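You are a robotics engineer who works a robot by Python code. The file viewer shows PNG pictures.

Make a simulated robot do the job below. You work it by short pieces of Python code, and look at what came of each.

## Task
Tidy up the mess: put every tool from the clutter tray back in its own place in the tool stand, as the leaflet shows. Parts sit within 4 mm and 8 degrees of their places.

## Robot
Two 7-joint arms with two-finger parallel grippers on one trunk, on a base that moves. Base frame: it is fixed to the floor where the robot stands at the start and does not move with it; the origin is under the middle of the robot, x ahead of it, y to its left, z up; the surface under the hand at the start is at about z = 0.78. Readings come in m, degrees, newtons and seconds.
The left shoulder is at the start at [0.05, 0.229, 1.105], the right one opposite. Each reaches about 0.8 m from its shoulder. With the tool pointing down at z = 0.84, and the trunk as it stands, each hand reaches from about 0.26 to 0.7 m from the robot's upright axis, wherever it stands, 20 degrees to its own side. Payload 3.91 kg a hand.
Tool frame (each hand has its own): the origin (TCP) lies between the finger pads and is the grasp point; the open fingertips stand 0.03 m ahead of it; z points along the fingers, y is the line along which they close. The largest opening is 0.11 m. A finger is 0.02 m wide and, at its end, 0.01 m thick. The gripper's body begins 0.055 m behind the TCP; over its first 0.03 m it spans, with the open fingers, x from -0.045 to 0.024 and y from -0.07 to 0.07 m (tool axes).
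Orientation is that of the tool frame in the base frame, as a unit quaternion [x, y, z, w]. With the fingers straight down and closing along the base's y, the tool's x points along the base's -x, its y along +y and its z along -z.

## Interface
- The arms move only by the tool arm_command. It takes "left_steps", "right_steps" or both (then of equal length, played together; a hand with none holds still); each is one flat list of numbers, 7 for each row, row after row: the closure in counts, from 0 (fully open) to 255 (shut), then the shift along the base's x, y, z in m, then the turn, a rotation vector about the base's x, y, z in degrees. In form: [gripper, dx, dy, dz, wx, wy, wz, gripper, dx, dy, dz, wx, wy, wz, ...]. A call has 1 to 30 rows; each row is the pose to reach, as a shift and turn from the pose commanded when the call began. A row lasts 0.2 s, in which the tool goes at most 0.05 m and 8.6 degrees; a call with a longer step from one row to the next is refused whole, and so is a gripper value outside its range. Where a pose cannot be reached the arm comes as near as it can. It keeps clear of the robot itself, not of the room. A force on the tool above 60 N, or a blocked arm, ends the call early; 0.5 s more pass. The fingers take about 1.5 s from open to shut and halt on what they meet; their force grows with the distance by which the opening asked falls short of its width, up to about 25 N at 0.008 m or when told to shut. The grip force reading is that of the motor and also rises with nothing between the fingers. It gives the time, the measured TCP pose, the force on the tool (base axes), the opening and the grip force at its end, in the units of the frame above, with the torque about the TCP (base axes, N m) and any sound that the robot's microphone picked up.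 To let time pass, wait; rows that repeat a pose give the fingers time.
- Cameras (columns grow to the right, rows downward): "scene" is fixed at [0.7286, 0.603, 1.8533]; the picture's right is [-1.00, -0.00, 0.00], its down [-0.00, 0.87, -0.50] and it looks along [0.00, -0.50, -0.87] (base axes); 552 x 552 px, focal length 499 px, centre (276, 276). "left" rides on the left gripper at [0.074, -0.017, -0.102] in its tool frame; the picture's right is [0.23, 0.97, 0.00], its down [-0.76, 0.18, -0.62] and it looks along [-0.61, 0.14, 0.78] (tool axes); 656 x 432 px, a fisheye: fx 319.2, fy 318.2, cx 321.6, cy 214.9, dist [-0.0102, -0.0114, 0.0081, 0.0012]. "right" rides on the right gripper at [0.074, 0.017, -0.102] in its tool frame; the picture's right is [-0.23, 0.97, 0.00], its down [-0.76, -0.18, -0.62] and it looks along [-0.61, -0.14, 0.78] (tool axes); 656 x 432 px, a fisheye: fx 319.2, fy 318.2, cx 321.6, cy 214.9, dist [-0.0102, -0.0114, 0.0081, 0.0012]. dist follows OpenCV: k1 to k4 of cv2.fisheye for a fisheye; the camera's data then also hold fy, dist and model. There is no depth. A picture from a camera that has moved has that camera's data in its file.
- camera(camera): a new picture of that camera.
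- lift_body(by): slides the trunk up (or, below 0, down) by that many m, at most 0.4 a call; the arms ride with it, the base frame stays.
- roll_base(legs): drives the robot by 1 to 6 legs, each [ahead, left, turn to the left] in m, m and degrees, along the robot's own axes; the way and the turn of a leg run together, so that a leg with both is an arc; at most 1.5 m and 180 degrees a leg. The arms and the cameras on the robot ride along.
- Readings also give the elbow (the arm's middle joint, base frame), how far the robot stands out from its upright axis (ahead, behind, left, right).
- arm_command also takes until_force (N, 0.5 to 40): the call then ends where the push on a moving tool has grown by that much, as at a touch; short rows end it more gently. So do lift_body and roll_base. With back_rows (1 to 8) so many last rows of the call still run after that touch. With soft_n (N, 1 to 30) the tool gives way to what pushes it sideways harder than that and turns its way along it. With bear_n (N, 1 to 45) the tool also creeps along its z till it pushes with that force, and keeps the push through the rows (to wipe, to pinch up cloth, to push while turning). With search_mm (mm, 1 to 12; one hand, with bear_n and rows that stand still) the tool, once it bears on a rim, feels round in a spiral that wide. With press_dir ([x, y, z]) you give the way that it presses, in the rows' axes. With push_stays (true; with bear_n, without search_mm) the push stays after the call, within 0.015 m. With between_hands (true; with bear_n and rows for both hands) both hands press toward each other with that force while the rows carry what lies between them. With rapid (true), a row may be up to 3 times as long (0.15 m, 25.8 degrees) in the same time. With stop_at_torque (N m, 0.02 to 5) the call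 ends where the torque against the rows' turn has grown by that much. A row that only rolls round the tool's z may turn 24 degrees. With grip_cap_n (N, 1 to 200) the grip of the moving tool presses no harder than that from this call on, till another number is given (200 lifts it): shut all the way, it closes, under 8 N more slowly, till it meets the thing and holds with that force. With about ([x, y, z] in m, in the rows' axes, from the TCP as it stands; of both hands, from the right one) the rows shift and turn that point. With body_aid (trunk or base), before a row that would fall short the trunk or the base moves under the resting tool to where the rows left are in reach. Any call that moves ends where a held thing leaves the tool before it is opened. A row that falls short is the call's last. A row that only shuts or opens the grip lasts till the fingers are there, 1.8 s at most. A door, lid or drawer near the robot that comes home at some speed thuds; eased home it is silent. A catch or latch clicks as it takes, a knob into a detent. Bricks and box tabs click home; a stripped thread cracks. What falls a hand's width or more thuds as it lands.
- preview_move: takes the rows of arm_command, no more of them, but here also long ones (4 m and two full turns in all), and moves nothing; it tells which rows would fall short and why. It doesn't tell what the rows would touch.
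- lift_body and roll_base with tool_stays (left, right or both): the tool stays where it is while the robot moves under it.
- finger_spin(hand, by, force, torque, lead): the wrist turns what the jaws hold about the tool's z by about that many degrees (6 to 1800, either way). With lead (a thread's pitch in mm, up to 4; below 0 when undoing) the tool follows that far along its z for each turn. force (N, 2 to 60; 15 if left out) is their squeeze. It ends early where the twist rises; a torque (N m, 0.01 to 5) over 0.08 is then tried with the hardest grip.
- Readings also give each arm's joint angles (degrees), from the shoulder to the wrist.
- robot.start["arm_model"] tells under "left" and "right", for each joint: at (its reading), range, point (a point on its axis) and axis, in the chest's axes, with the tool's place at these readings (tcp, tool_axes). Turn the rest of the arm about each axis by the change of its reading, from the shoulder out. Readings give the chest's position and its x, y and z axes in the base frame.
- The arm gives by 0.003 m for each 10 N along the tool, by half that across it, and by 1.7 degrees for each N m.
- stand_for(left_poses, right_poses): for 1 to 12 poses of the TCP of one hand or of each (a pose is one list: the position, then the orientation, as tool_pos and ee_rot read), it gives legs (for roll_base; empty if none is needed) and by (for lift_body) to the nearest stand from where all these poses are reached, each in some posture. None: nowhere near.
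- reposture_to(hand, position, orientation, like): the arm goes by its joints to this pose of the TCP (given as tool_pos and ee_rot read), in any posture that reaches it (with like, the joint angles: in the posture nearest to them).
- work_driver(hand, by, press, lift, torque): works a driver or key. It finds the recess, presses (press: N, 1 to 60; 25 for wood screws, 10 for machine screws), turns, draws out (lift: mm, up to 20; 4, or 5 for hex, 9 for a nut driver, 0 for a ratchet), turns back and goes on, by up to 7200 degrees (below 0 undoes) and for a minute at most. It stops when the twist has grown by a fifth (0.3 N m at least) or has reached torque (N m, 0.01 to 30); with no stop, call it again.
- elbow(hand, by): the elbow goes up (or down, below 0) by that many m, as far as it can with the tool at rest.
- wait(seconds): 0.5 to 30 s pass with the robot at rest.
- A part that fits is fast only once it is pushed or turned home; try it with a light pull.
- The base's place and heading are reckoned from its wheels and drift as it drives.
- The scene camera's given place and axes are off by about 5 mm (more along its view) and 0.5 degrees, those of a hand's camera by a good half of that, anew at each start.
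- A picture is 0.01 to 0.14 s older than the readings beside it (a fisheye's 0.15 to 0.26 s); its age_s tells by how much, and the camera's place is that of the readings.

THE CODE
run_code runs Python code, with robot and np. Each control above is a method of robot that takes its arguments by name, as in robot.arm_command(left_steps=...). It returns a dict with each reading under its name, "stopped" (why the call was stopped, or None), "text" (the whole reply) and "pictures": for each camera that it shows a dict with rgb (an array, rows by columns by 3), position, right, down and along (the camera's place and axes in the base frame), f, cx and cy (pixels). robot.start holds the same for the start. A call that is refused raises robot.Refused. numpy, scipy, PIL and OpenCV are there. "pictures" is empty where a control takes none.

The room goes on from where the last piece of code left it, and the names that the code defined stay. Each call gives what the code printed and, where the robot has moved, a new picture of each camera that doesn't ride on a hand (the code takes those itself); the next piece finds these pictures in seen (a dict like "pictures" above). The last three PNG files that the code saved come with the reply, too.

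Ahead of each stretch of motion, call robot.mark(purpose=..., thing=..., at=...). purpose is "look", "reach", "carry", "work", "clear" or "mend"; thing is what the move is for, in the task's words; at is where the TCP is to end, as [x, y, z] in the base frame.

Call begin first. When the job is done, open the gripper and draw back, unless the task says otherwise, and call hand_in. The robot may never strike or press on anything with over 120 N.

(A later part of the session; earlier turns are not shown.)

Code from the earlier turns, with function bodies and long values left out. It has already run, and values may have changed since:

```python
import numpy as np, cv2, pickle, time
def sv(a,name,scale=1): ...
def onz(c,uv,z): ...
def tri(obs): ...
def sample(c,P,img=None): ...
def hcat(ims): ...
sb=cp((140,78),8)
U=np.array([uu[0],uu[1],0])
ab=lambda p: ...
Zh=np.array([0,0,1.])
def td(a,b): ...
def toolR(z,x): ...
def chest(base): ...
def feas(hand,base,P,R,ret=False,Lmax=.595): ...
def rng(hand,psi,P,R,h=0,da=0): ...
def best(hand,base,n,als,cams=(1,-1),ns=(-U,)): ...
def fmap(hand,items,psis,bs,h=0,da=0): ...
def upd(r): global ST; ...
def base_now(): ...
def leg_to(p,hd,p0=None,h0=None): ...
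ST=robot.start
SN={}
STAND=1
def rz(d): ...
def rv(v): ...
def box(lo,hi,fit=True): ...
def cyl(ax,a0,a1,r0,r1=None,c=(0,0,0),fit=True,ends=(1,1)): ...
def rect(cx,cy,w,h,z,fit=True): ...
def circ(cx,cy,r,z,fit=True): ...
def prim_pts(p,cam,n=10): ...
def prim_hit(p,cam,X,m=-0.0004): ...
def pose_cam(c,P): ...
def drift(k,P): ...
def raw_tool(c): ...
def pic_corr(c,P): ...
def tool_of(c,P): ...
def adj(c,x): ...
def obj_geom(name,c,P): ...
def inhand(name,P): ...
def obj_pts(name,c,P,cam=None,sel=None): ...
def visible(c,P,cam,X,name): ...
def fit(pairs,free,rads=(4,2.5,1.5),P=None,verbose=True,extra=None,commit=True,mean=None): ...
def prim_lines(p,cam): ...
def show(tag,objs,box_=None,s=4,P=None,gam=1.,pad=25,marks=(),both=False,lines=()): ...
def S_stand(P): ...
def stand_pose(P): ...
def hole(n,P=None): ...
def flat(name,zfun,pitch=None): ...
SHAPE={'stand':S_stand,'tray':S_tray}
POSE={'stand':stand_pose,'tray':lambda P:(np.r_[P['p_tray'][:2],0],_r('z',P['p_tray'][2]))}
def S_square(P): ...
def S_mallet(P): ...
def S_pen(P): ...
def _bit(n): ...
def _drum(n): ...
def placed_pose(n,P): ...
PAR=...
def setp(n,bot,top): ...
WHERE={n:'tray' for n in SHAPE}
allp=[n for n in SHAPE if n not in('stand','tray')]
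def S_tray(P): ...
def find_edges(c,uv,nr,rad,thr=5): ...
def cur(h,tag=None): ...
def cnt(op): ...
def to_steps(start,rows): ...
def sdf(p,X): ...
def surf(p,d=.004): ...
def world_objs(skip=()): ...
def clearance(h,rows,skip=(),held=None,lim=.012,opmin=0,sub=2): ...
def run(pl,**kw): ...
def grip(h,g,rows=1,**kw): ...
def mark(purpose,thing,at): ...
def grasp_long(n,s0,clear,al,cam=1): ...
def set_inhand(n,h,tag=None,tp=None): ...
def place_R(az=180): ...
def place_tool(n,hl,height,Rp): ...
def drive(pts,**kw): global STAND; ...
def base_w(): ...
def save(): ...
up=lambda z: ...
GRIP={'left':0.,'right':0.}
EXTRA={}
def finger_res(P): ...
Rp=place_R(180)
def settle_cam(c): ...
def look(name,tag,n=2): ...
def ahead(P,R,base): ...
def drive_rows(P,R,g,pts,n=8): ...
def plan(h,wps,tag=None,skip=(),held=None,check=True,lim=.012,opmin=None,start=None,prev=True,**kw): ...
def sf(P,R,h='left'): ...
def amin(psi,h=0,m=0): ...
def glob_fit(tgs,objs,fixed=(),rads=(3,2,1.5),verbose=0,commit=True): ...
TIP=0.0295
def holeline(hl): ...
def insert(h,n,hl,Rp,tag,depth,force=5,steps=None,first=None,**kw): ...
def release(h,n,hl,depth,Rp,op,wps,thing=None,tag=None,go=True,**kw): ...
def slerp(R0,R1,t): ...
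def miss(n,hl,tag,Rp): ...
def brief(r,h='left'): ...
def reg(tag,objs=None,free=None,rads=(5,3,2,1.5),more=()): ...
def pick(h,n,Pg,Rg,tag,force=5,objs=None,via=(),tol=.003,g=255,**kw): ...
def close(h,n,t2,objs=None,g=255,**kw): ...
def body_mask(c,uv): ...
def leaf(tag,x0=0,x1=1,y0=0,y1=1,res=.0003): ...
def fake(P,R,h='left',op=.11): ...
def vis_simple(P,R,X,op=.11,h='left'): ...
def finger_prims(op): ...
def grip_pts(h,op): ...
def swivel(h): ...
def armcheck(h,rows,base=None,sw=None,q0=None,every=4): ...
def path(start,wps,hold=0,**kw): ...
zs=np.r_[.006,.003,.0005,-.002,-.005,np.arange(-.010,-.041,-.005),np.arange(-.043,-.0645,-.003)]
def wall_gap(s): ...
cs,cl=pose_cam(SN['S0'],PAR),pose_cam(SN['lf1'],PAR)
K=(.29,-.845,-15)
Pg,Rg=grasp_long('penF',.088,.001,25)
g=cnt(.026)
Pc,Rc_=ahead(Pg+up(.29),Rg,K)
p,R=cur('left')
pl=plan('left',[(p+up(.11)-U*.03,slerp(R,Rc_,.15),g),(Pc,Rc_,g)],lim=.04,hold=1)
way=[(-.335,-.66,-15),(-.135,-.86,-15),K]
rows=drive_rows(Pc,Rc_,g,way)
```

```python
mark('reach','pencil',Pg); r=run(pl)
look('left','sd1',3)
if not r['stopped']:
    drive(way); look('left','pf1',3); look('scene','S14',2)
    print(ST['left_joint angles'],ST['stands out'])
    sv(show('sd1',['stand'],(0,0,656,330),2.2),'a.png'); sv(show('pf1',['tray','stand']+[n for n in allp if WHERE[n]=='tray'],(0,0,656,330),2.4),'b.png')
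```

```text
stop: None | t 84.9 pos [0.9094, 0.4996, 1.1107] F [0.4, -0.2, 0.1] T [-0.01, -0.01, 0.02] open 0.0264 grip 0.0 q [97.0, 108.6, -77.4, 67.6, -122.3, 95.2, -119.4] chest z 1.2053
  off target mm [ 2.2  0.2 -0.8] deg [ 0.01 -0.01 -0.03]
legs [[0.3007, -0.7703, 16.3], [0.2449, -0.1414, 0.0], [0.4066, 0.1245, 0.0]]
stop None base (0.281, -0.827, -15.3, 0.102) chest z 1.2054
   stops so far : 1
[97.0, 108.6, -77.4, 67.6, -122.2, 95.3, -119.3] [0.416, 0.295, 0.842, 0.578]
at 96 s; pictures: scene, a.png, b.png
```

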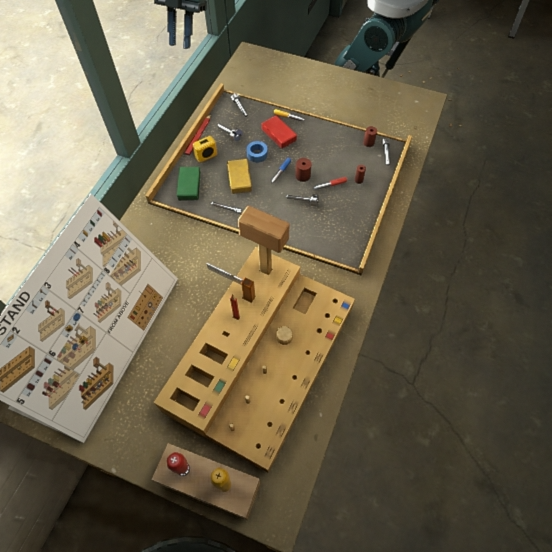

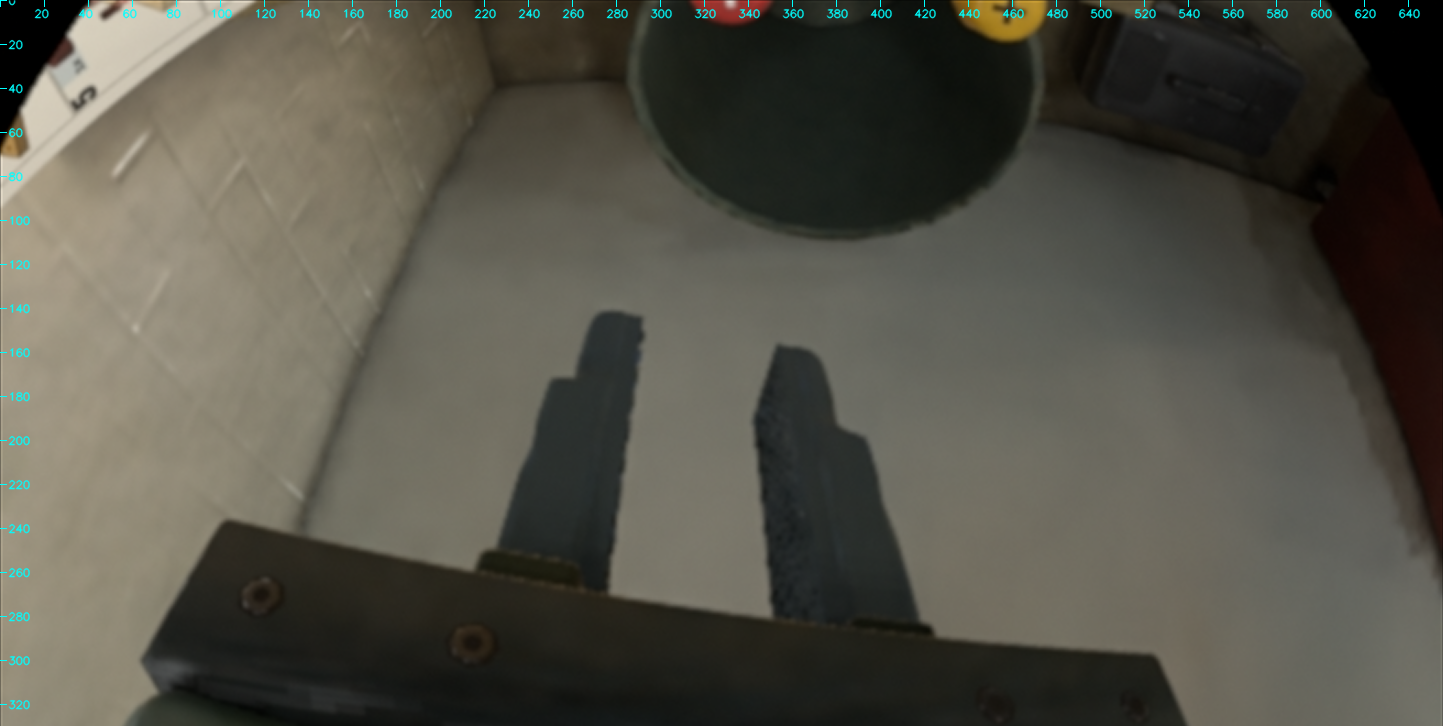

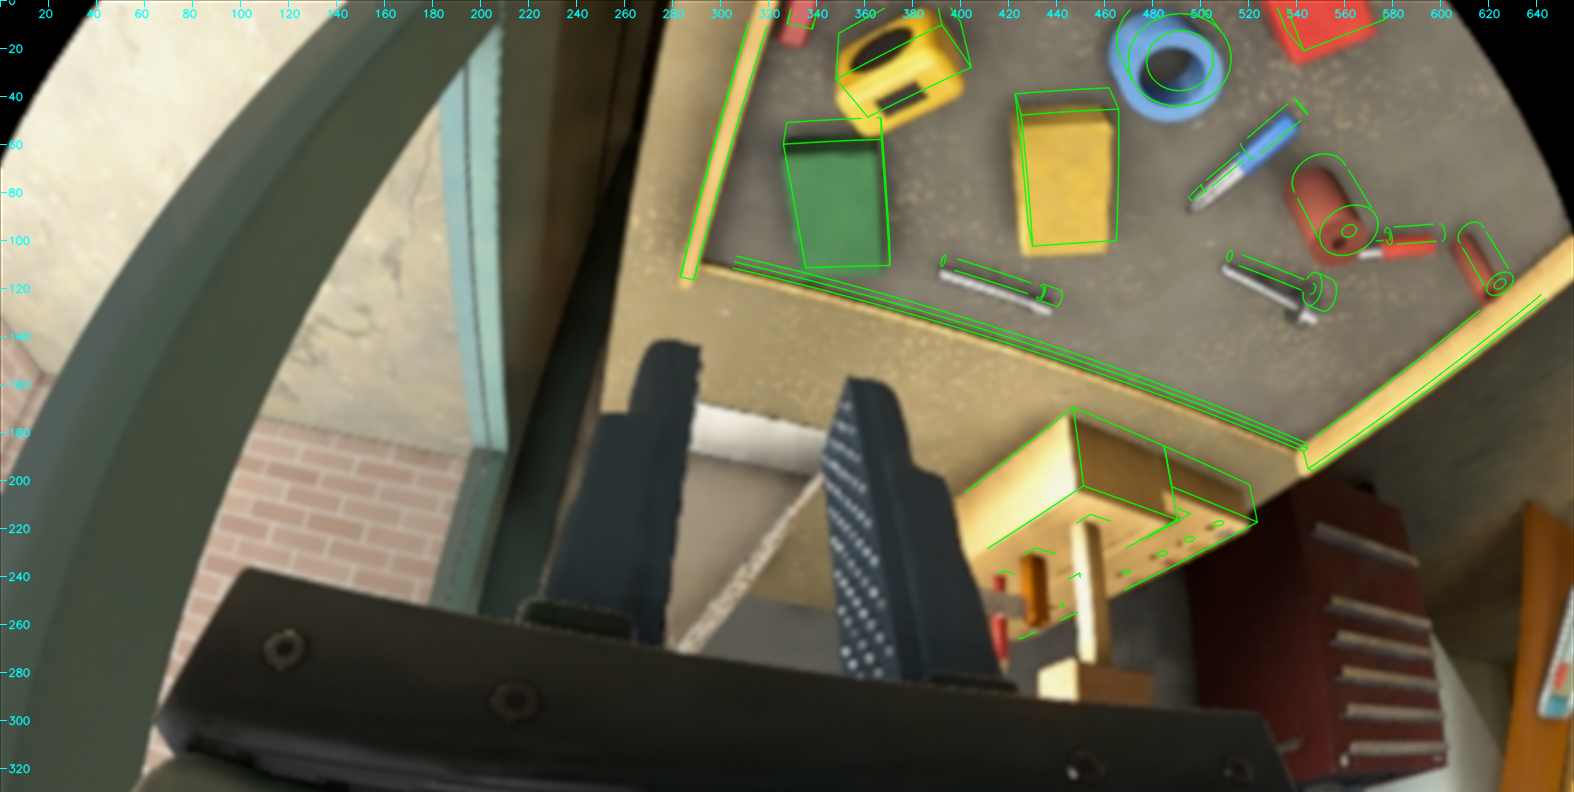

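```python
reg('pf1',free={'D4':[.02,.02,.03]},rads=(10,7,4,2,1.5)); print(base_w())
cs,cl=pose_cam(SN['S0'],PAR),pose_cam(SN['sd1'],PAR)
for nm,a_,b_ in (('sdR',(173.9,460),(332,1)),('sdY',(218.2,475.4),(457,7.5))):
    P_,e=tri([(cs,a_),(cl,b_)]); p,R=stand_pose(PAR); print(nm,ab(P_),P_[2],e,R.T@(P_-p))
    EXTRA[nm]=(P_*[1,1,0],np.eye(3),[cyl(2,.78,P_[2]+.002,.021)])
Pg,Rg=grasp_long('penF',.088,.001,25)
tp,tR=POSE['tray'](PAR); At=tR[:,0]; wall_in=tp@At+PAR['f_tray'][1]-PAR['f_tray'][2]
pl=plan('left',[(Pg+up(.09)-At*.009,Rg,g),(Pg+up(.045)-At*.009,Rg,g,.6)],lim=.03,hold=1)
```

```text
pf1/stand n209 0.23; pf1/tray n67 0.16; pf1/yel n90 0.71; pf1/grn n88 0.61; pf1/red n19 0.17; pf1/dS n48 0.41; pf1/dL n58 0.32; pf1/roll n57 0.25; pf1/tape n59 0.50
  D4 [-10.6 -14.3  -6.6] +- [0.4 0.3 0.5]
(0.284, -0.838, -15.1, 0.102)
sdR [0.237 0.763] 0.981759855219053 [array([-0.4, -0. ]), array([ 1.1, -0.4])] [-0.0786  0.1326  0.9818]
sdY [0.159 0.758] 0.9786158428510369 [array([-0.8,  0.3]), array([ 1.7, -1. ])] [-0.0651  0.0556  0.9786]
clear: fing-tray 20.5@10 (11 rows)
every row is in reach
at 96 s; pictures: scene
```

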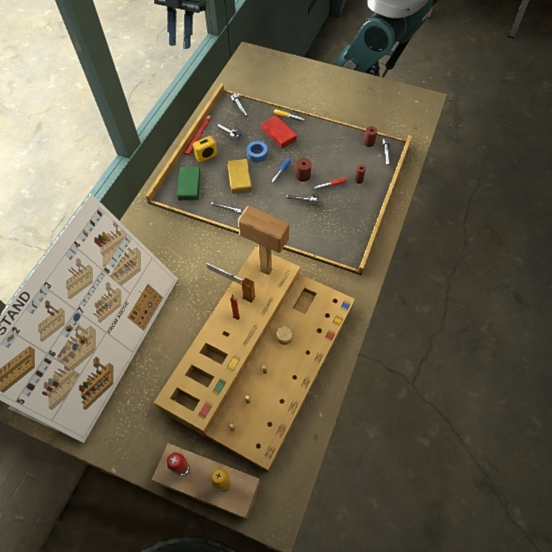

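```python
def drag_pose(s0,h,al=20,op=.026,gap=.0015):
    p,R=POSE['penF'](PAR); tp,tR=POSE['tray'](PAR); At=tR[:,0]; t=-tR[:,1]; a=np.radians(al); Rt=toolR(-np.cos(a)*Zh-np.sin(a)*t,t)
    c=p+R@[s0,0,0]; c[2]=PAR['zf'][0]+h; c=c+At*(tp@At+PAR['f_tray'][1]-PAR['f_tray'][2]-gap-.0107-op/2-c@At); return c-Rt@[.01,0,TIP],Rt
Pd,Rd_=drag_pose(.084,.007)
pl=plan('left',[(Pd+up(.09),Rd_,g),(Pd+up(.035),Rd_,g,.6)],lim=.03,hold=1)
run(pl); look('left','pf2',4); look('scene','S15',3); reg('pf2')
sv(show('pf2',['tray','penF','tape','grn','yel','bitB'],(120,0,560,280),3.5),'a.png')
```

```text
clear: fing-tray 16.5@10 (11 rows)
every row is in reach
stop: None | t 98.5 pos [0.9658, -0.4468, 0.8624] F [-0.3, -0.5, 0.7] T [-0.02, 0.0, 0.01] open 0.0264 grip 0.0 q [108.2, 106.9, -134.6, 58.5, -100.4, 54.4, -112.9] chest z 1.2052
  off target mm [ 0.6  0.  -0.3] deg [ 0.18 -0.18  0.17]
pf2/stand n12 0.10; pf2/tray n34 0.06; pf2/yel n81 0.72; pf2/grn n20 0.62; pf2/red n36 1.01; pf2/dL n55 0.21; pf2/roll n59 0.14; pf2/tape n21 0.69
  e_pf2 [ 1.  -0.   0.5 -0.9 -1.6  1.9] +- [0.1 0.2 0.2 1.1 1.1 0.7]
at 99 s; pictures: scene, a.png
```

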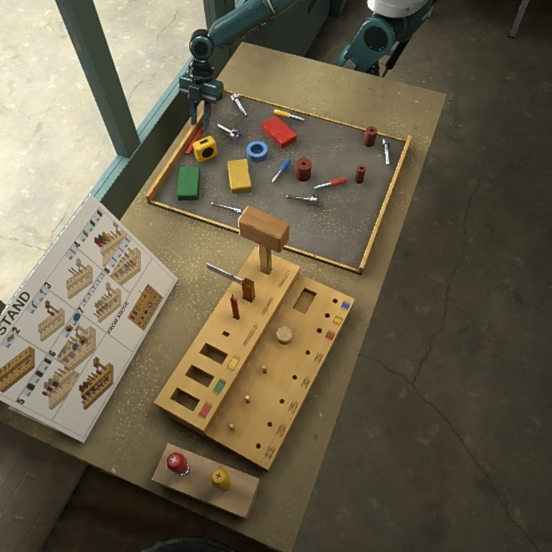

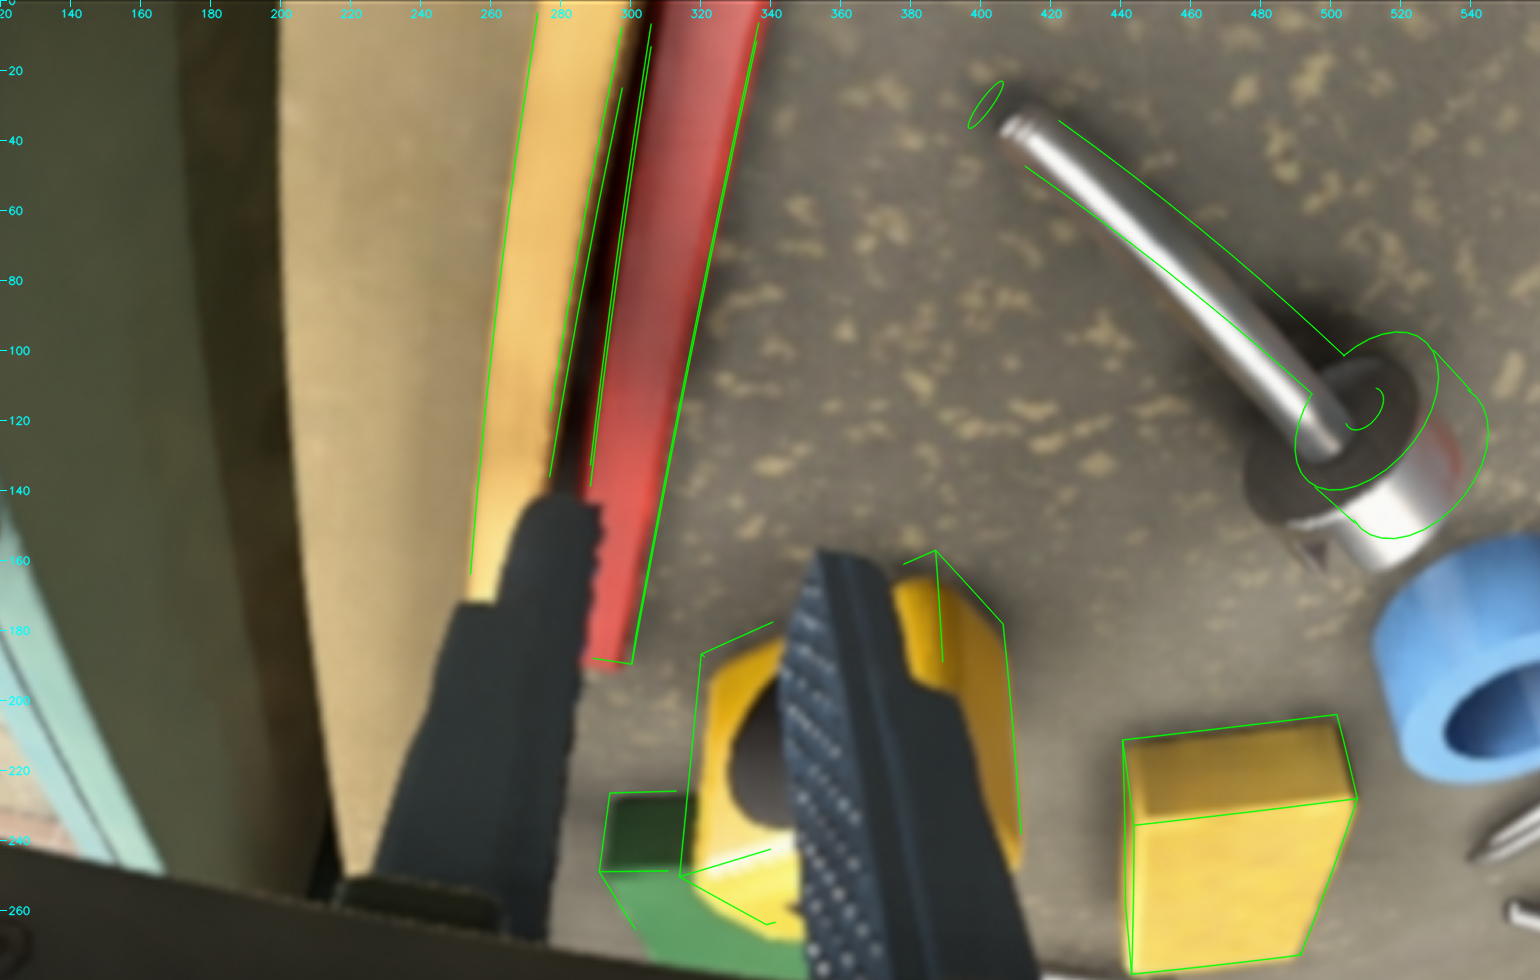

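```python
fit([('pf2','penF'),('pf1','penF')],{'p_penF':[.002,.002,.02]},rads=(3,2,1.5)); print('gap',wall_gap(0),wall_gap(.084),wall_gap(.147))
Pd,Rd_=drag_pose(.084,.007); s=cur('left','pf2')+(g,)
rows=[(Pd+up(z),Rd_,g) for z in (.030,.024,.018,.013,.008,.004,.0015,0,-.0015,-.003)]
clearance('left',rows[:-2])
mark('reach','pencil',Pd); r=run(dict(h='left',rows=rows,start=s),until_force=2.5)
look('left','pf3',2); reg('pf3'); p,R=cur('left','pf3'); print((p-Pd)*1e3)
sv(show('pf3',['tray','penF','tape'],(200,0,460,280),3.5),'a.png')
```

```text
pf2/penF n17 0.96; pf1/penF n23 0.05
  p_penF [  998.6  -387.9 -1891.9] +- [0.3 0.4 3.4]
gap 0.009310497248721857 0.00499323171364236 0.0017552825623328777
clear: fing-penF 0.0@8, fing-tray 1.6@5, fing-floor 7.0@8 (8 rows)
stop: stopped in row 9 (left hand): the force on the tool changed by as much as was asked; the c | t 100.9 pos [0.9648, -0.446, 0.8286] F [0.6, 0.6, -0.5] T [-0.01, -0.02, -0.03] open 0.0264 grip 0.1 q [94.1, 97.4, -144.0, 53.5, -78.7, 40.8, -115.2] chest z 1.2018
  off target mm [-1.  -0.9  3.9] deg [ 0.2   0.34 -0.39]
pf3/stand n12 0.13; pf3/tray n32 0.09; pf3/yel n53 0.53; pf3/grn n4 0.48; pf3/red n19 0.78; pf3/dL n41 0.14; pf3/roll n56 0.11; pf3/tape n7 0.54
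  e_pf3 [ 1.6  0.4  0.1 -0.8 -1.2  1. ] +- [0.1 0.2 0.2 1.2 1.1 0.7]
[ 0.4327 -0.624   0.903 ]
at 101 s; pictures: scene, a.png
```

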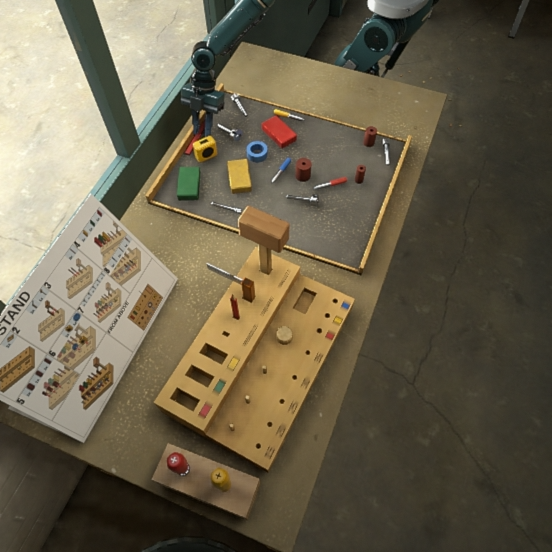

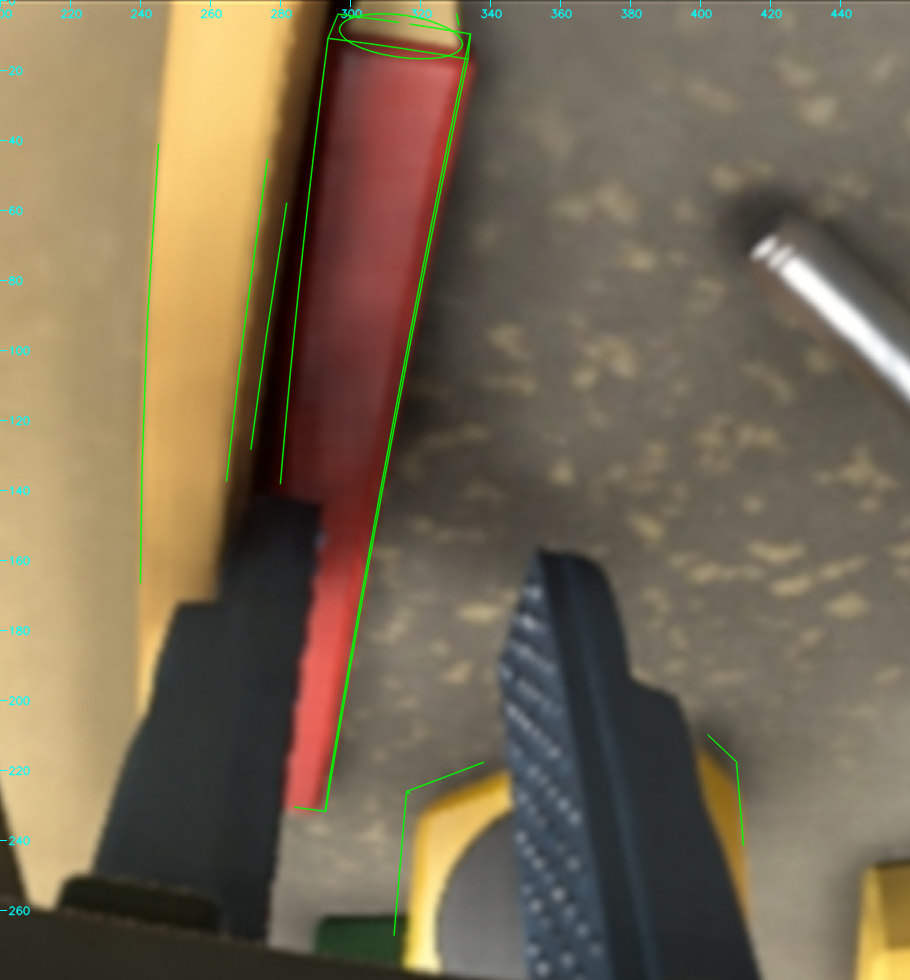

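```python
dp,dR=drift(STAND,PAR); d=dR.T@(-At*.014-tR[:,1]*.010); stp=[]
for t in (0,0,.12,.35,.62,.86,1,1): stp+=[g]+list(map(float,d*t))+[0,0,0]
mark('work','pencil',p+dR@d)
r=upd(robot.arm_command(left_steps=stp,bear_n=3.5,press_dir=[0,0,-1])); brief(r)
look('left','pf4',3); look('scene','S16',3); reg('pf4')
PAR['p_penF'][:2]+=(dR@d)[:2]
sv(show('pf4',['tray','penF','tape'],(200,0,460,280),3.5),'a.png')
```

```text
stop: None | t 102.7 pos [0.9485, -0.4493, 0.8282] F [1.2, -0.3, 2.4] T [-0.02, -0.07, 0.0] open 0.0268 grip 0.7 q [90.9, 101.9, -137.2, 59.6, -86.8, 41.4, -110.5] chest z 1.2018
pf4/tray n37 0.09; pf4/yel n43 0.50; pf4/grn n2 0.15; pf4/red n31 0.88; pf4/dL n42 0.16; pf4/roll n56 0.12; pf4/tape n4 1.04
  e_pf4 [ 2.   0.4  0.2  0.  -0.2  0.6] +- [0.1 0.2 0.2 1.1 1.1 0.9]
at 103 s; pictures: scene, a.png
```

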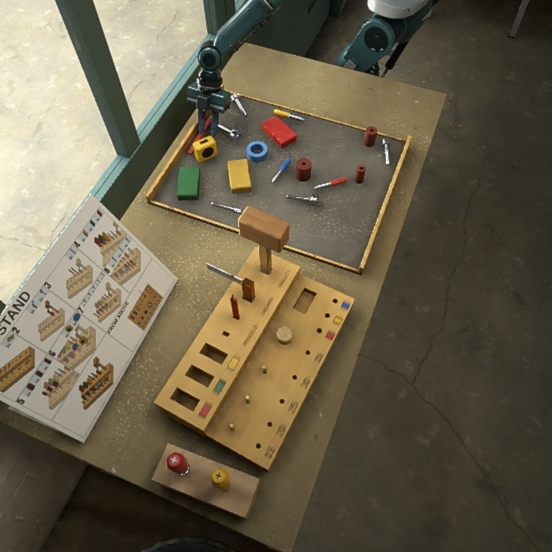

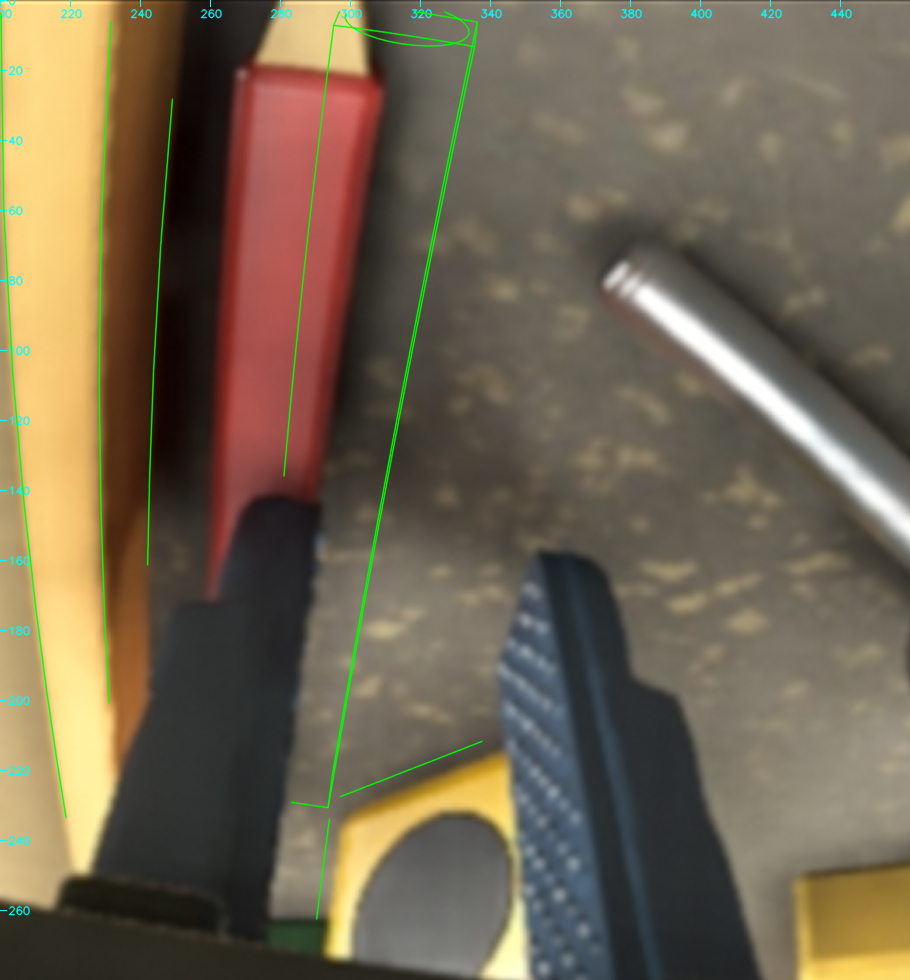

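```python
for t in SN:
    if t not in('pf4','S16'): SN[t]['where'].pop('penF',None)
PAR['p_penF']+=np.r_[(At*.008+tR[:,1]*.004)[:2],0.02]
SN['S16']['roi']=(180,140,200,160)
fit([('pf4','penF'),('S16','penF')],{'p_penF':[.004,.004,.05]},rads=(6,4,2,1.5)); print('gap',[round(wall_gap(s)*1e3,1) for s in (0,.03,.06,.084,.11,.147)])
sv(hcat([show('pf4',['tray','penF','tape'],(200,0,400,280),3.5),show('S16',['penF','tray'],(170,100,230,170),14)]),'a.png')
```

```text
pf4/penF n28 0.42; S16/penF n40 0.61
  p_penF [  988.8  -389.3 -1862.4] +- [0.5 0.2 4.1]
gap [np.float64(17.9), np.float64(15.5), np.float64(13.0), np.float64(11.1), np.float64(9.0), np.float64(6.0)]
at 103 s; pictures: a.png
```

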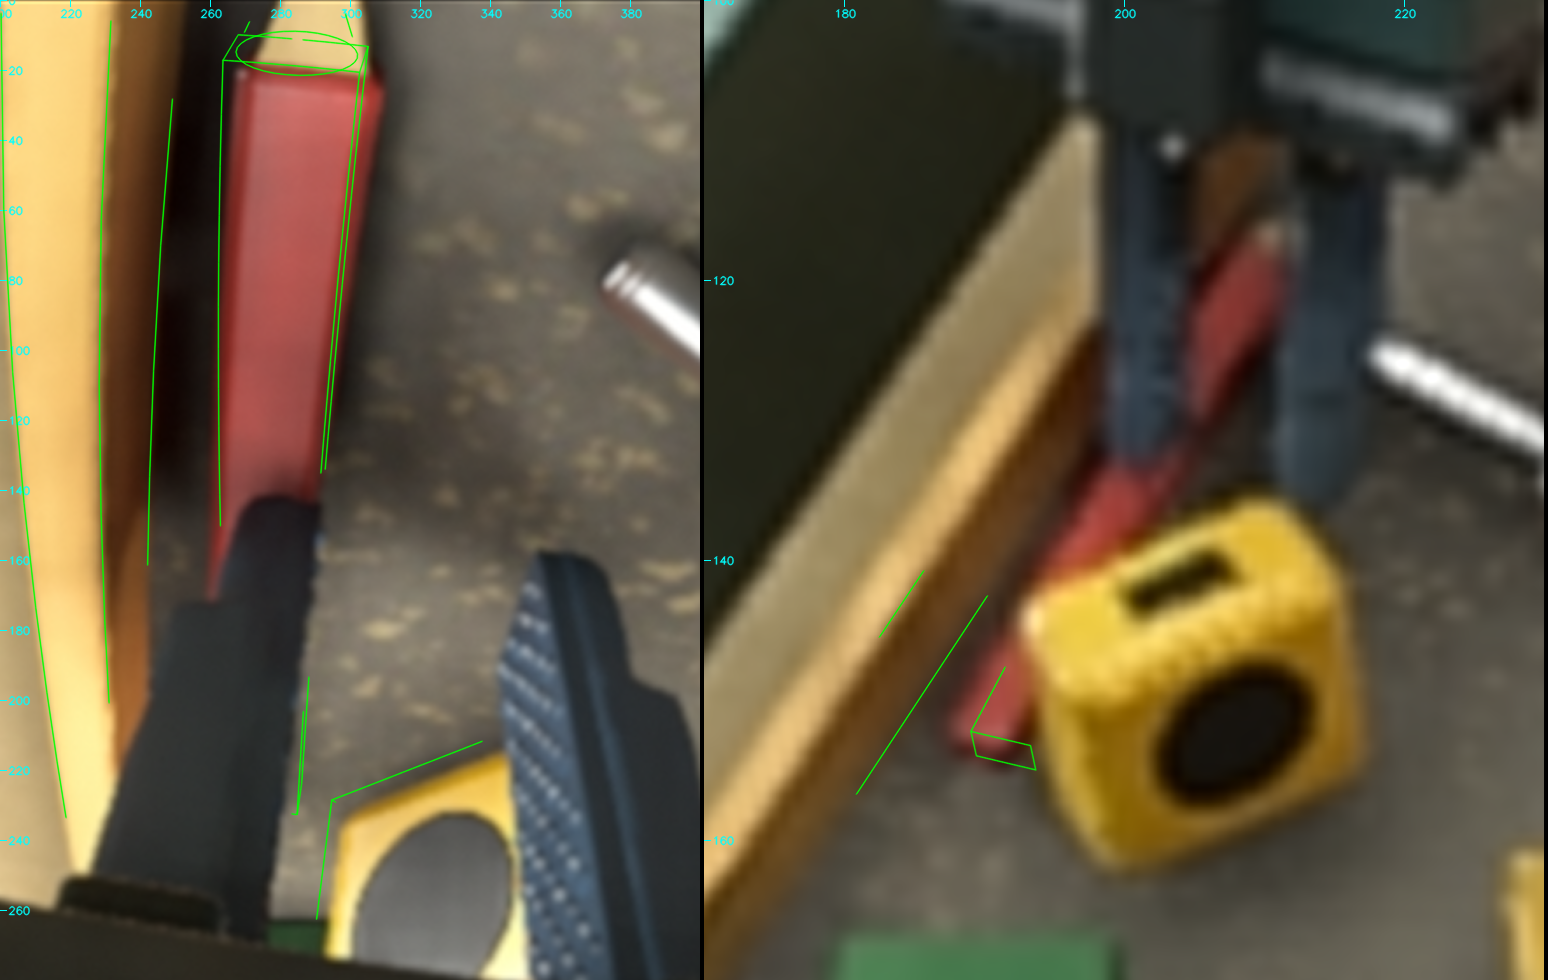

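```python
cam=pose_cam(SN['pf4'],PAR); zf=PAR['zf'][0]; cs=pose_cam(SN['S16'],PAR)
tt=lambda P:np.round([wall_in-P@At,P@tR[:,1]],4)
for nm,uv,z in (('topL',(267.5,19),.0045),('topR',(309.5,25),.0045),('L100',(262.7,100),.003),('R100',(297.5,100),.004),('L171',(259,171),.003),('R140',(292,140),.004),('wallfoot',(242,170),0),('wallfoot',(242,200),0)):
    print(nm,tt(onz(cam,uv,zf+z)))
print('butt',tt(onz(cs,(189.7,154),zf+.0035)),'before',tt(onz(cs,sb(381,607),zf+.0035)))
p,R=cur('left','pf4'); print('far finger tip',tt(p+R@[.01,-.0134,TIP]),tt(p+R@[.01,.0134,TIP]),(p+R@[.01,0,TIP])[2]-zf)
p_,R_=POSE['tape'](PAR); print([tt(p_+R_@[sx*.0289,sy*.0142,0]) for sx in(-1,1) for sy in (-1,1)])
```

```text
topL [ 0.007  -0.1471]
topR [ 0.0214 -0.1475]
L100 [ 0.0086 -0.1086]
R100 [ 0.0229 -0.1127]
L171 [ 0.0099 -0.0601]
R140 [ 0.024  -0.0888]
wallfoot [-0.     -0.0546]
wallfoot [ 0.     -0.0239]
butt [0.0206 0.0003] before [0.0149 0.0021]
far finger tip [ 0.025  -0.0906] [ 0.0518 -0.0905] 0.007852133020234575
[array([0.0596, 0.0179]), array([0.0369, 0.0009]), array([ 0.0943, -0.0283]), array([ 0.0716, -0.0453])]
at 103 s; pictures: none, as the robot has not moved
```

```python
d=dR.T@(-At*.008); stp=[]
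for t in (.15,.5,.85,1,1): stp+=[g]+list(map(float,d*t))+[0,0,0]
mark('work','pencil',p+dR@d)
r=upd(robot.arm_command(left_steps=stp,bear_n=3.5,press_dir=[0,0,-1])); brief(r)
look('left','pf5',3); look('scene','S17',3); SN['pf5']['where'].pop('penF'); reg('pf5')
def ortho_tray(tag,z,d0=-.012,d1=.06,b0=-.17,b1=.02,res=.00015):
    D_,B_=np.meshgrid(np.arange(d0,d1,res),np.arange(b0,b1,res)); X=(wall_in-D_)[...,None]*At+B_[...,None]*tR[:,1]+Zh*(zf+z)
    im=np.clip(sample(pose_cam(SN[tag],PAR),X,SN[tag]['rgb'])/255,0,1)**.7*255; im=im.astype(np.uint8).copy()
    for dd in np.arange(0,d1,.005): u=int((dd-d0)/res); cv2.line(im,(u,0),(u,im.shape[0]),(0,255,255),1) if round(dd*1e3)%10==0 else None; cv2.putText(im,'%d'%round(dd*1e3),(u,12),0,.4,(0,255,255),1)
    for bb in np.arange(-.16,b1,.02): v=int((bb-b0)/res); cv2.putText(im,'%d'%round(bb*1e3),(0,v),0,.4,(0,255,255),1)
    return im
sv(hcat([ortho_tray('pf5',.004),ortho_tray('S17',.004)]),'a.png')
```

```text
stop: None | t 103.9 pos [0.9402, -0.4468, 0.8272] F [1.6, 0.0, 2.5] T [-0.01, -0.13, 0.01] open 0.0269 grip 0.9 q [90.0, 103.3, -135.9, 61.1, -88.0, 41.3, -110.2] chest z 1.2018
pf5/tray n39 0.09; pf5/yel n35 1.12; pf5/red n34 0.89; pf5/dL n43 0.21; pf5/roll n56 0.10; pf5/tape n6 1.07
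  e_pf5 [ 2.8 -0.3  1.  -0.7 -1.9  1.1] +- [0.1 0.2 0.2 1.2 1.1 0.9]
at 104 s; pictures: scene, a.png
```

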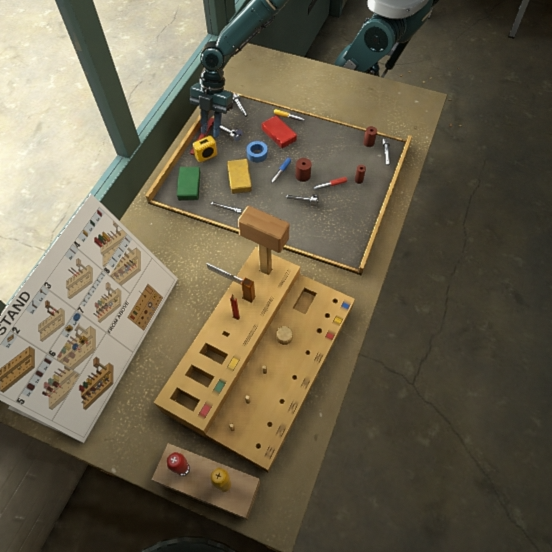

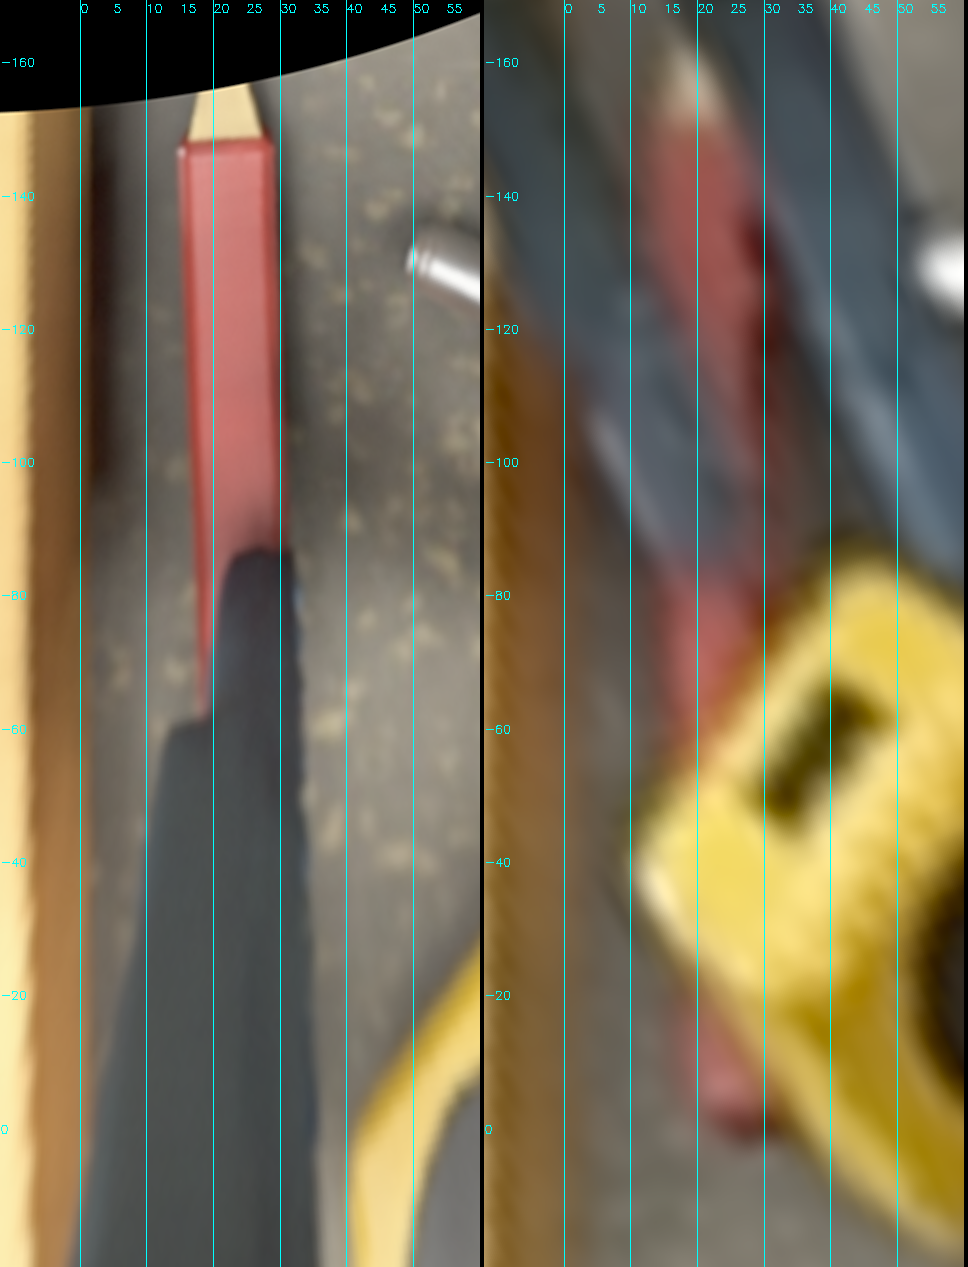

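```python
PAR['pen'][:3]=[.149,.014,.008]
b_=(wall_in-.0266)*At+0.0005*tR[:,1]; t_=(wall_in-.022)*At-.1485*tR[:,1]; PAR['p_penF']=np.r_[b_[:2],np.arctan2(*(t_-b_)[[1,0]])]
Pg,Rg=grasp_long('penF',.088,.001,20); Pg=Pg-At*.002; g=cnt(.024); p,R=cur('left','pf5')
s=(p-up(.0008),R,GRIP['left'])
rows=path(s,[(p+up(.006),R,GRIP['left'],.12),(Pg+up(.013),Rg,g,.12),(Pg,Rg,g,.1)],blend=1.2,hold=1); clearance('left',rows,lim=.006); print([np.round(np.r_[tt(x[0]),x[0][2]-Pg[2]]*1e3,1).tolist() for x in rows])
```

```text
clear: fing-floor 1.0@10, fing-penF 1.2@1, fing-tray 1.3@10 (11 rows)
[[46.0, -92.6, 8.2], [45.4, -92.5, 12.3], [41.0, -91.5, 12.7], [36.3, -90.5, 12.8], [31.6, -89.4, 12.9], [27.1, -88.4, 12.9], [25.9, -88.2, 10.0], [25.9, -88.2, 6.0], [25.9, -88.2, 2.0], [25.9, -88.2, 0.0], [25.9, -88.2, 0.0]]
at 104 s; pictures: none, as the robot has not moved
```

```python
mark('reach','pencil',Pg); r=run(dict(h='left',rows=rows,start=s),until_force=4)
look('left','pf6',3); reg('pf6'); d=Pg-cur('left','pf6')[0]; print('to go',d*1e3)
t3=False
if not r['stopped'] and np.linalg.norm(d)<.0025: t3=close('left','penF','pf6')
sv(show(t3 or 'pf6',['tray','penF','tape'],(200,0,460,280),3.5),'a.png')
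```

```text
stop: None | t 106.3 pos [0.9616, -0.4502, 0.8209] F [0.3, 0.2, -0.1] T [-0.01, 0.0, 0.03] open 0.0246 grip 0.1 q [79.7, 94.5, -136.9, 53.5, -71.0, 37.4, -114.0] chest z 1.202
  off target mm [-1.5  0.1 -0.8] deg [-0.45  0.32  0.06]
pf6/tray n36 0.08; pf6/yel n37 0.55; pf6/red n25 0.79; pf6/dL n43 0.10; pf6/roll n57 0.13; pf6/tape n2 1.14
  e_pf6 [ 1.6  0.7  0.9 -1.2 -0.8 -0.4] +- [0.1 0.3 0.2 1.2 1.2 0.9]
to go [ 0.1011 -0.9744 -0.359 ]
stop: None | t 107.1 pos [0.9615, -0.4501, 0.821] F [-0.5, 0.6, 0.4] T [0.01, 0.0, 0.03] open 0.0132 grip 25.4 q [79.7, 94.5, -136.9, 53.5, -71.0, 37.4, -114.0] chest z 1.202
pf6g/tray n38 0.11; pf6g/yel n34 0.49; pf6g/red n24 0.99; pf6g/dL n39 0.08; pf6g/roll n57 0.10; pf6g/tape n8 0.51
  e_pf6g [ 1.4  0.6 -0.1 -0.8 -1.2  0.2] +- [0.1 0.3 0.2 1.2 1.2 0.9]
in hand [-0.0736  0.      0.0554]
at 107 s; pictures: scene, a.png
```

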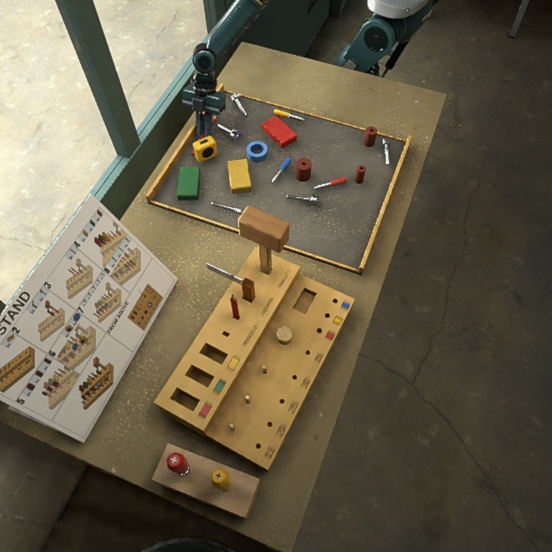

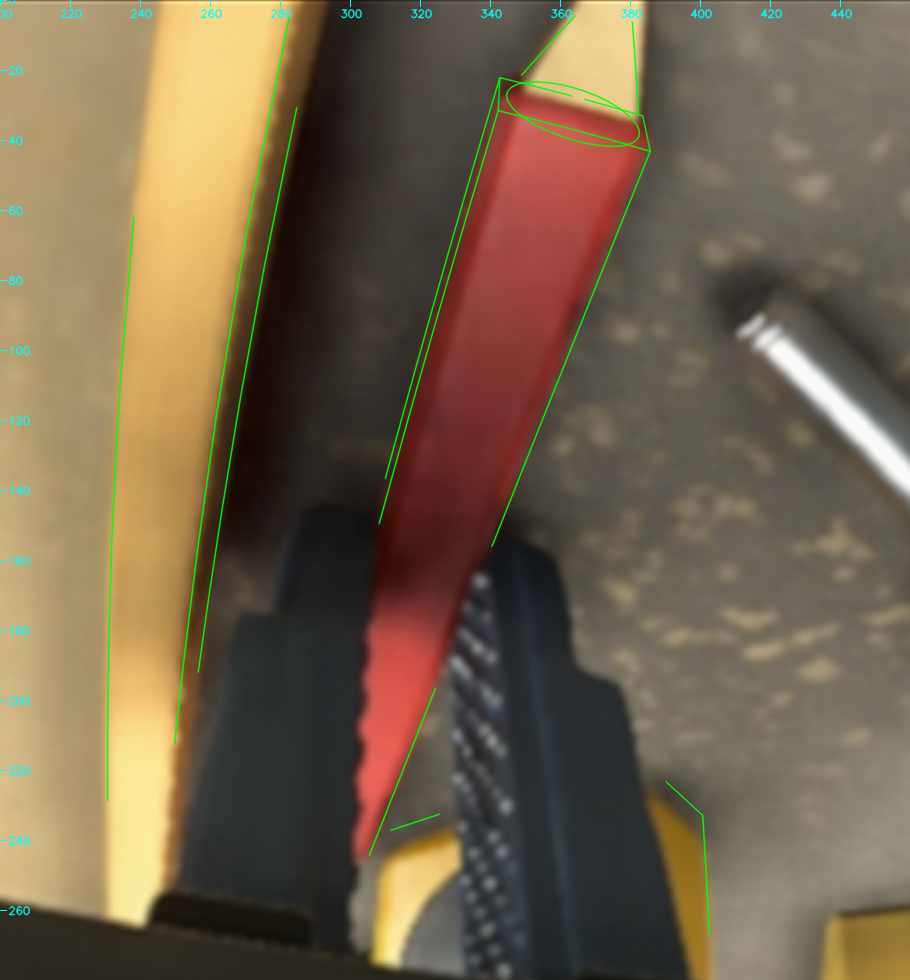

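```python
save()
m8=r'''
def room(h,P,R,op,skip=(),extra=None,ign=()):
    """smallest clearance of the gripper at one pose: (mm, part, thing)"""
    W_=world_objs(skip); W_.update(extra or {}); best=(99,'','')
    for k,X in grip_pts(h,op).items():
        X=X@R.T+P; c=X.mean(0); rad=np.linalg.norm(X-c,axis=1).max()
        for n,(p,Rn,pr) in W_.items():
            if (k,n) in ign: continue
            for q in pr:
                if sdf(q,((c-p)@Rn)[None])[0]>rad+.1: continue
                d=sdf(q,(X-p)@Rn).min()*1e3
                if d<best[0]: best=(round(float(d),1),k,n)
    return best
def tool_for(n,Pg,Rg,hl,height,Rp):
    p,R=POSE[n](PAR); p=Rg.T@(p-Pg); R=Rg.T@R; Rt=stand_pose(PAR)[1]@Rp@R.T; return hole(hl)+[0,0,height]-Rt@p,Rt
def as_placed(n,hl,depth,Rp): return (hole(hl)-[0,0,depth],stand_pose(PAR)[1]@Rp,SHAPE[n](PAR))
def okb(h,poses,psi,hh,bs=np.arange(-.45,.75,.025),a=-.31,need=4):
    o=[b for b in bs if all(feas(h,(a,b,psi,hh),P,R,Lmax=.6)>=need for P,R in poses)]
    return '%5.2f..%5.2f%s'%(o[0],o[-1],'*' if len(o)<round((o[-1]-o[0])/.025)+1 else ' ') if o else '      -      '
'''
exec(m8); open('mov.py','a').write(m8)
ex={'p1':as_placed('penF','pen1',.06,Rp)}; IG=[('fing','floor'),('fing','table'),('fing','stand')]; gone=[]
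CAND={}
for n in ('yel','grn','red'):
    for al in (20,30,40,48):
        for cam in (1,-1):
            Pg,Rg=grasp_long(n,.078,.003,al,cam); a=room('left',Pg,Rg,.072,skip=[n]+gone,ign=IG)
            o=[room('left',*tool_for(n,Pg,Rg,n,-.045,place_R(az)),.072,extra=ex,ign=IG) for az in (180,0)]
            print(n,al,cam,'pick',a,'place L',o[0],'R',o[1]); CAND[n,al,cam]=(Pg,Rg)
    ex[n+'P']=as_placed(n,n,.045,Rp); gone.append(n)
```

```text
yel 20 1 pick (30.9, 'fing', 'nB') place L (-7.7, 'wrist', 'sdR') R (-18.8, 'wrist', 'mallet')
yel 20 -1 pick (30.9, 'fing', 'nB') place L (-10.8, 'cam', 'stand') R (-29.7, 'cam', 'stand')
yel 30 1 pick (30.9, 'fing', 'nB') place L (1.6, 'wrist', 'sdR') R (-7.1, 'wrist', 'mallet')
yel 30 -1 pick (30.9, 'fing', 'nB') place L (1.6, 'wrist', 'sdR') R (-8.0, 'cam', 'square')
yel 40 1 pick (30.9, 'fing', 'nB') place L (23.5, 'wrist', 'sdR') R (-19.6, 'wrist', 'mallet')
yel 40 -1 pick (30.9, 'fing', 'nB') place L (23.5, 'wrist', 'sdR') R (-19.4, 'wrist', 'mallet')
yel 48 1 pick (19.9, 'cam', 'tray') place L (47.2, 'wrist', 'sdR') R (-7.6, 'wrist', 'mallet')
yel 48 -1 pick (29.1, 'body', 'bitA') place L (38.9, 'cam', 'sdR') R (-7.6, 'wrist', 'mallet')
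grn 20 1 pick (33.3, 'fing', 'tray') place L (-6.8, 'wrist', 'sdR') R (-7.7, 'wrist', 'square')
grn 20 -1 pick (33.3, 'fing', 'tray') place L (-6.8, 'wrist', 'sdR') R (-29.7, 'cam', 'stand')
grn 30 1 pick (29.6, 'fing', 'bitA') place L (-6.4, 'wrist', 'sdR') R (-3.2, 'body', 'penN')
grn 30 -1 pick (29.6, 'fing', 'bitA') place L (-6.4, 'wrist', 'sdR') R (-3.8, 'cam', 'penN')
grn 40 1 pick (25.3, 'fing', 'bitA') place L (3.0, 'wrist', 'sdR') R (-3.8, 'body', 'p1')
grn 40 -1 pick (25.3, 'fing', 'bitA') place L (3.0, 'wrist', 'sdR') R (-3.8, 'cam', 'penN')
grn 48 1 pick (22.0, 'fing', 'bitA') place L (16.2, 'wrist', 'sdR') R (-3.8, 'body', 'p1')
grn 48 -1 pick (22.0, 'fing', 'bitA') place L (13.6, 'cam', 'sdR') R (-3.8, 'cam', 'penN')
red 20 1 pick (16.9, 'fing', 'roll') place L (-15.7, 'body', 'sdR') R (-10.4, 'body', 'yelP')
red 20 -1 pick (16.9, 'fing', 'roll') place L (-15.7, 'body', 'sdR') R (-29.7, 'cam', 'stand')
red 30 1 pick (17.4, 'fing', 'roll') place L (-15.7, 'body', 'sdR') R (-8.7, 'body', 'yelP')
red 30 -1 pick (17.4, 'fing', 'roll') place L (-15.7, 'body', 'sdR') R (-3.2, 'cam', 'p1')
red 40 1 pick (18.1, 'fing', 'roll') place L (-15.6, 'body', 'sdR') R (-1.3, 'body', 'yelP')
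red 40 -1 pick (18.1, 'fing', 'roll') place L (-15.6, 'body', 'sdR') R (-4.0, 'wrist', 'p1')
red 48 1 pick (16.4, 'cam', 'dL') place L (-12.8, 'body', 'sdR') R (10.2, 'fing', 'grnP')
red 48 -1 pick (7.2, 'body', 'dL') place L (-12.8, 'body', 'sdR') R (-3.6, 'cam', 'p1')
at 107 s; pictures: none, as the robot has not moved
```

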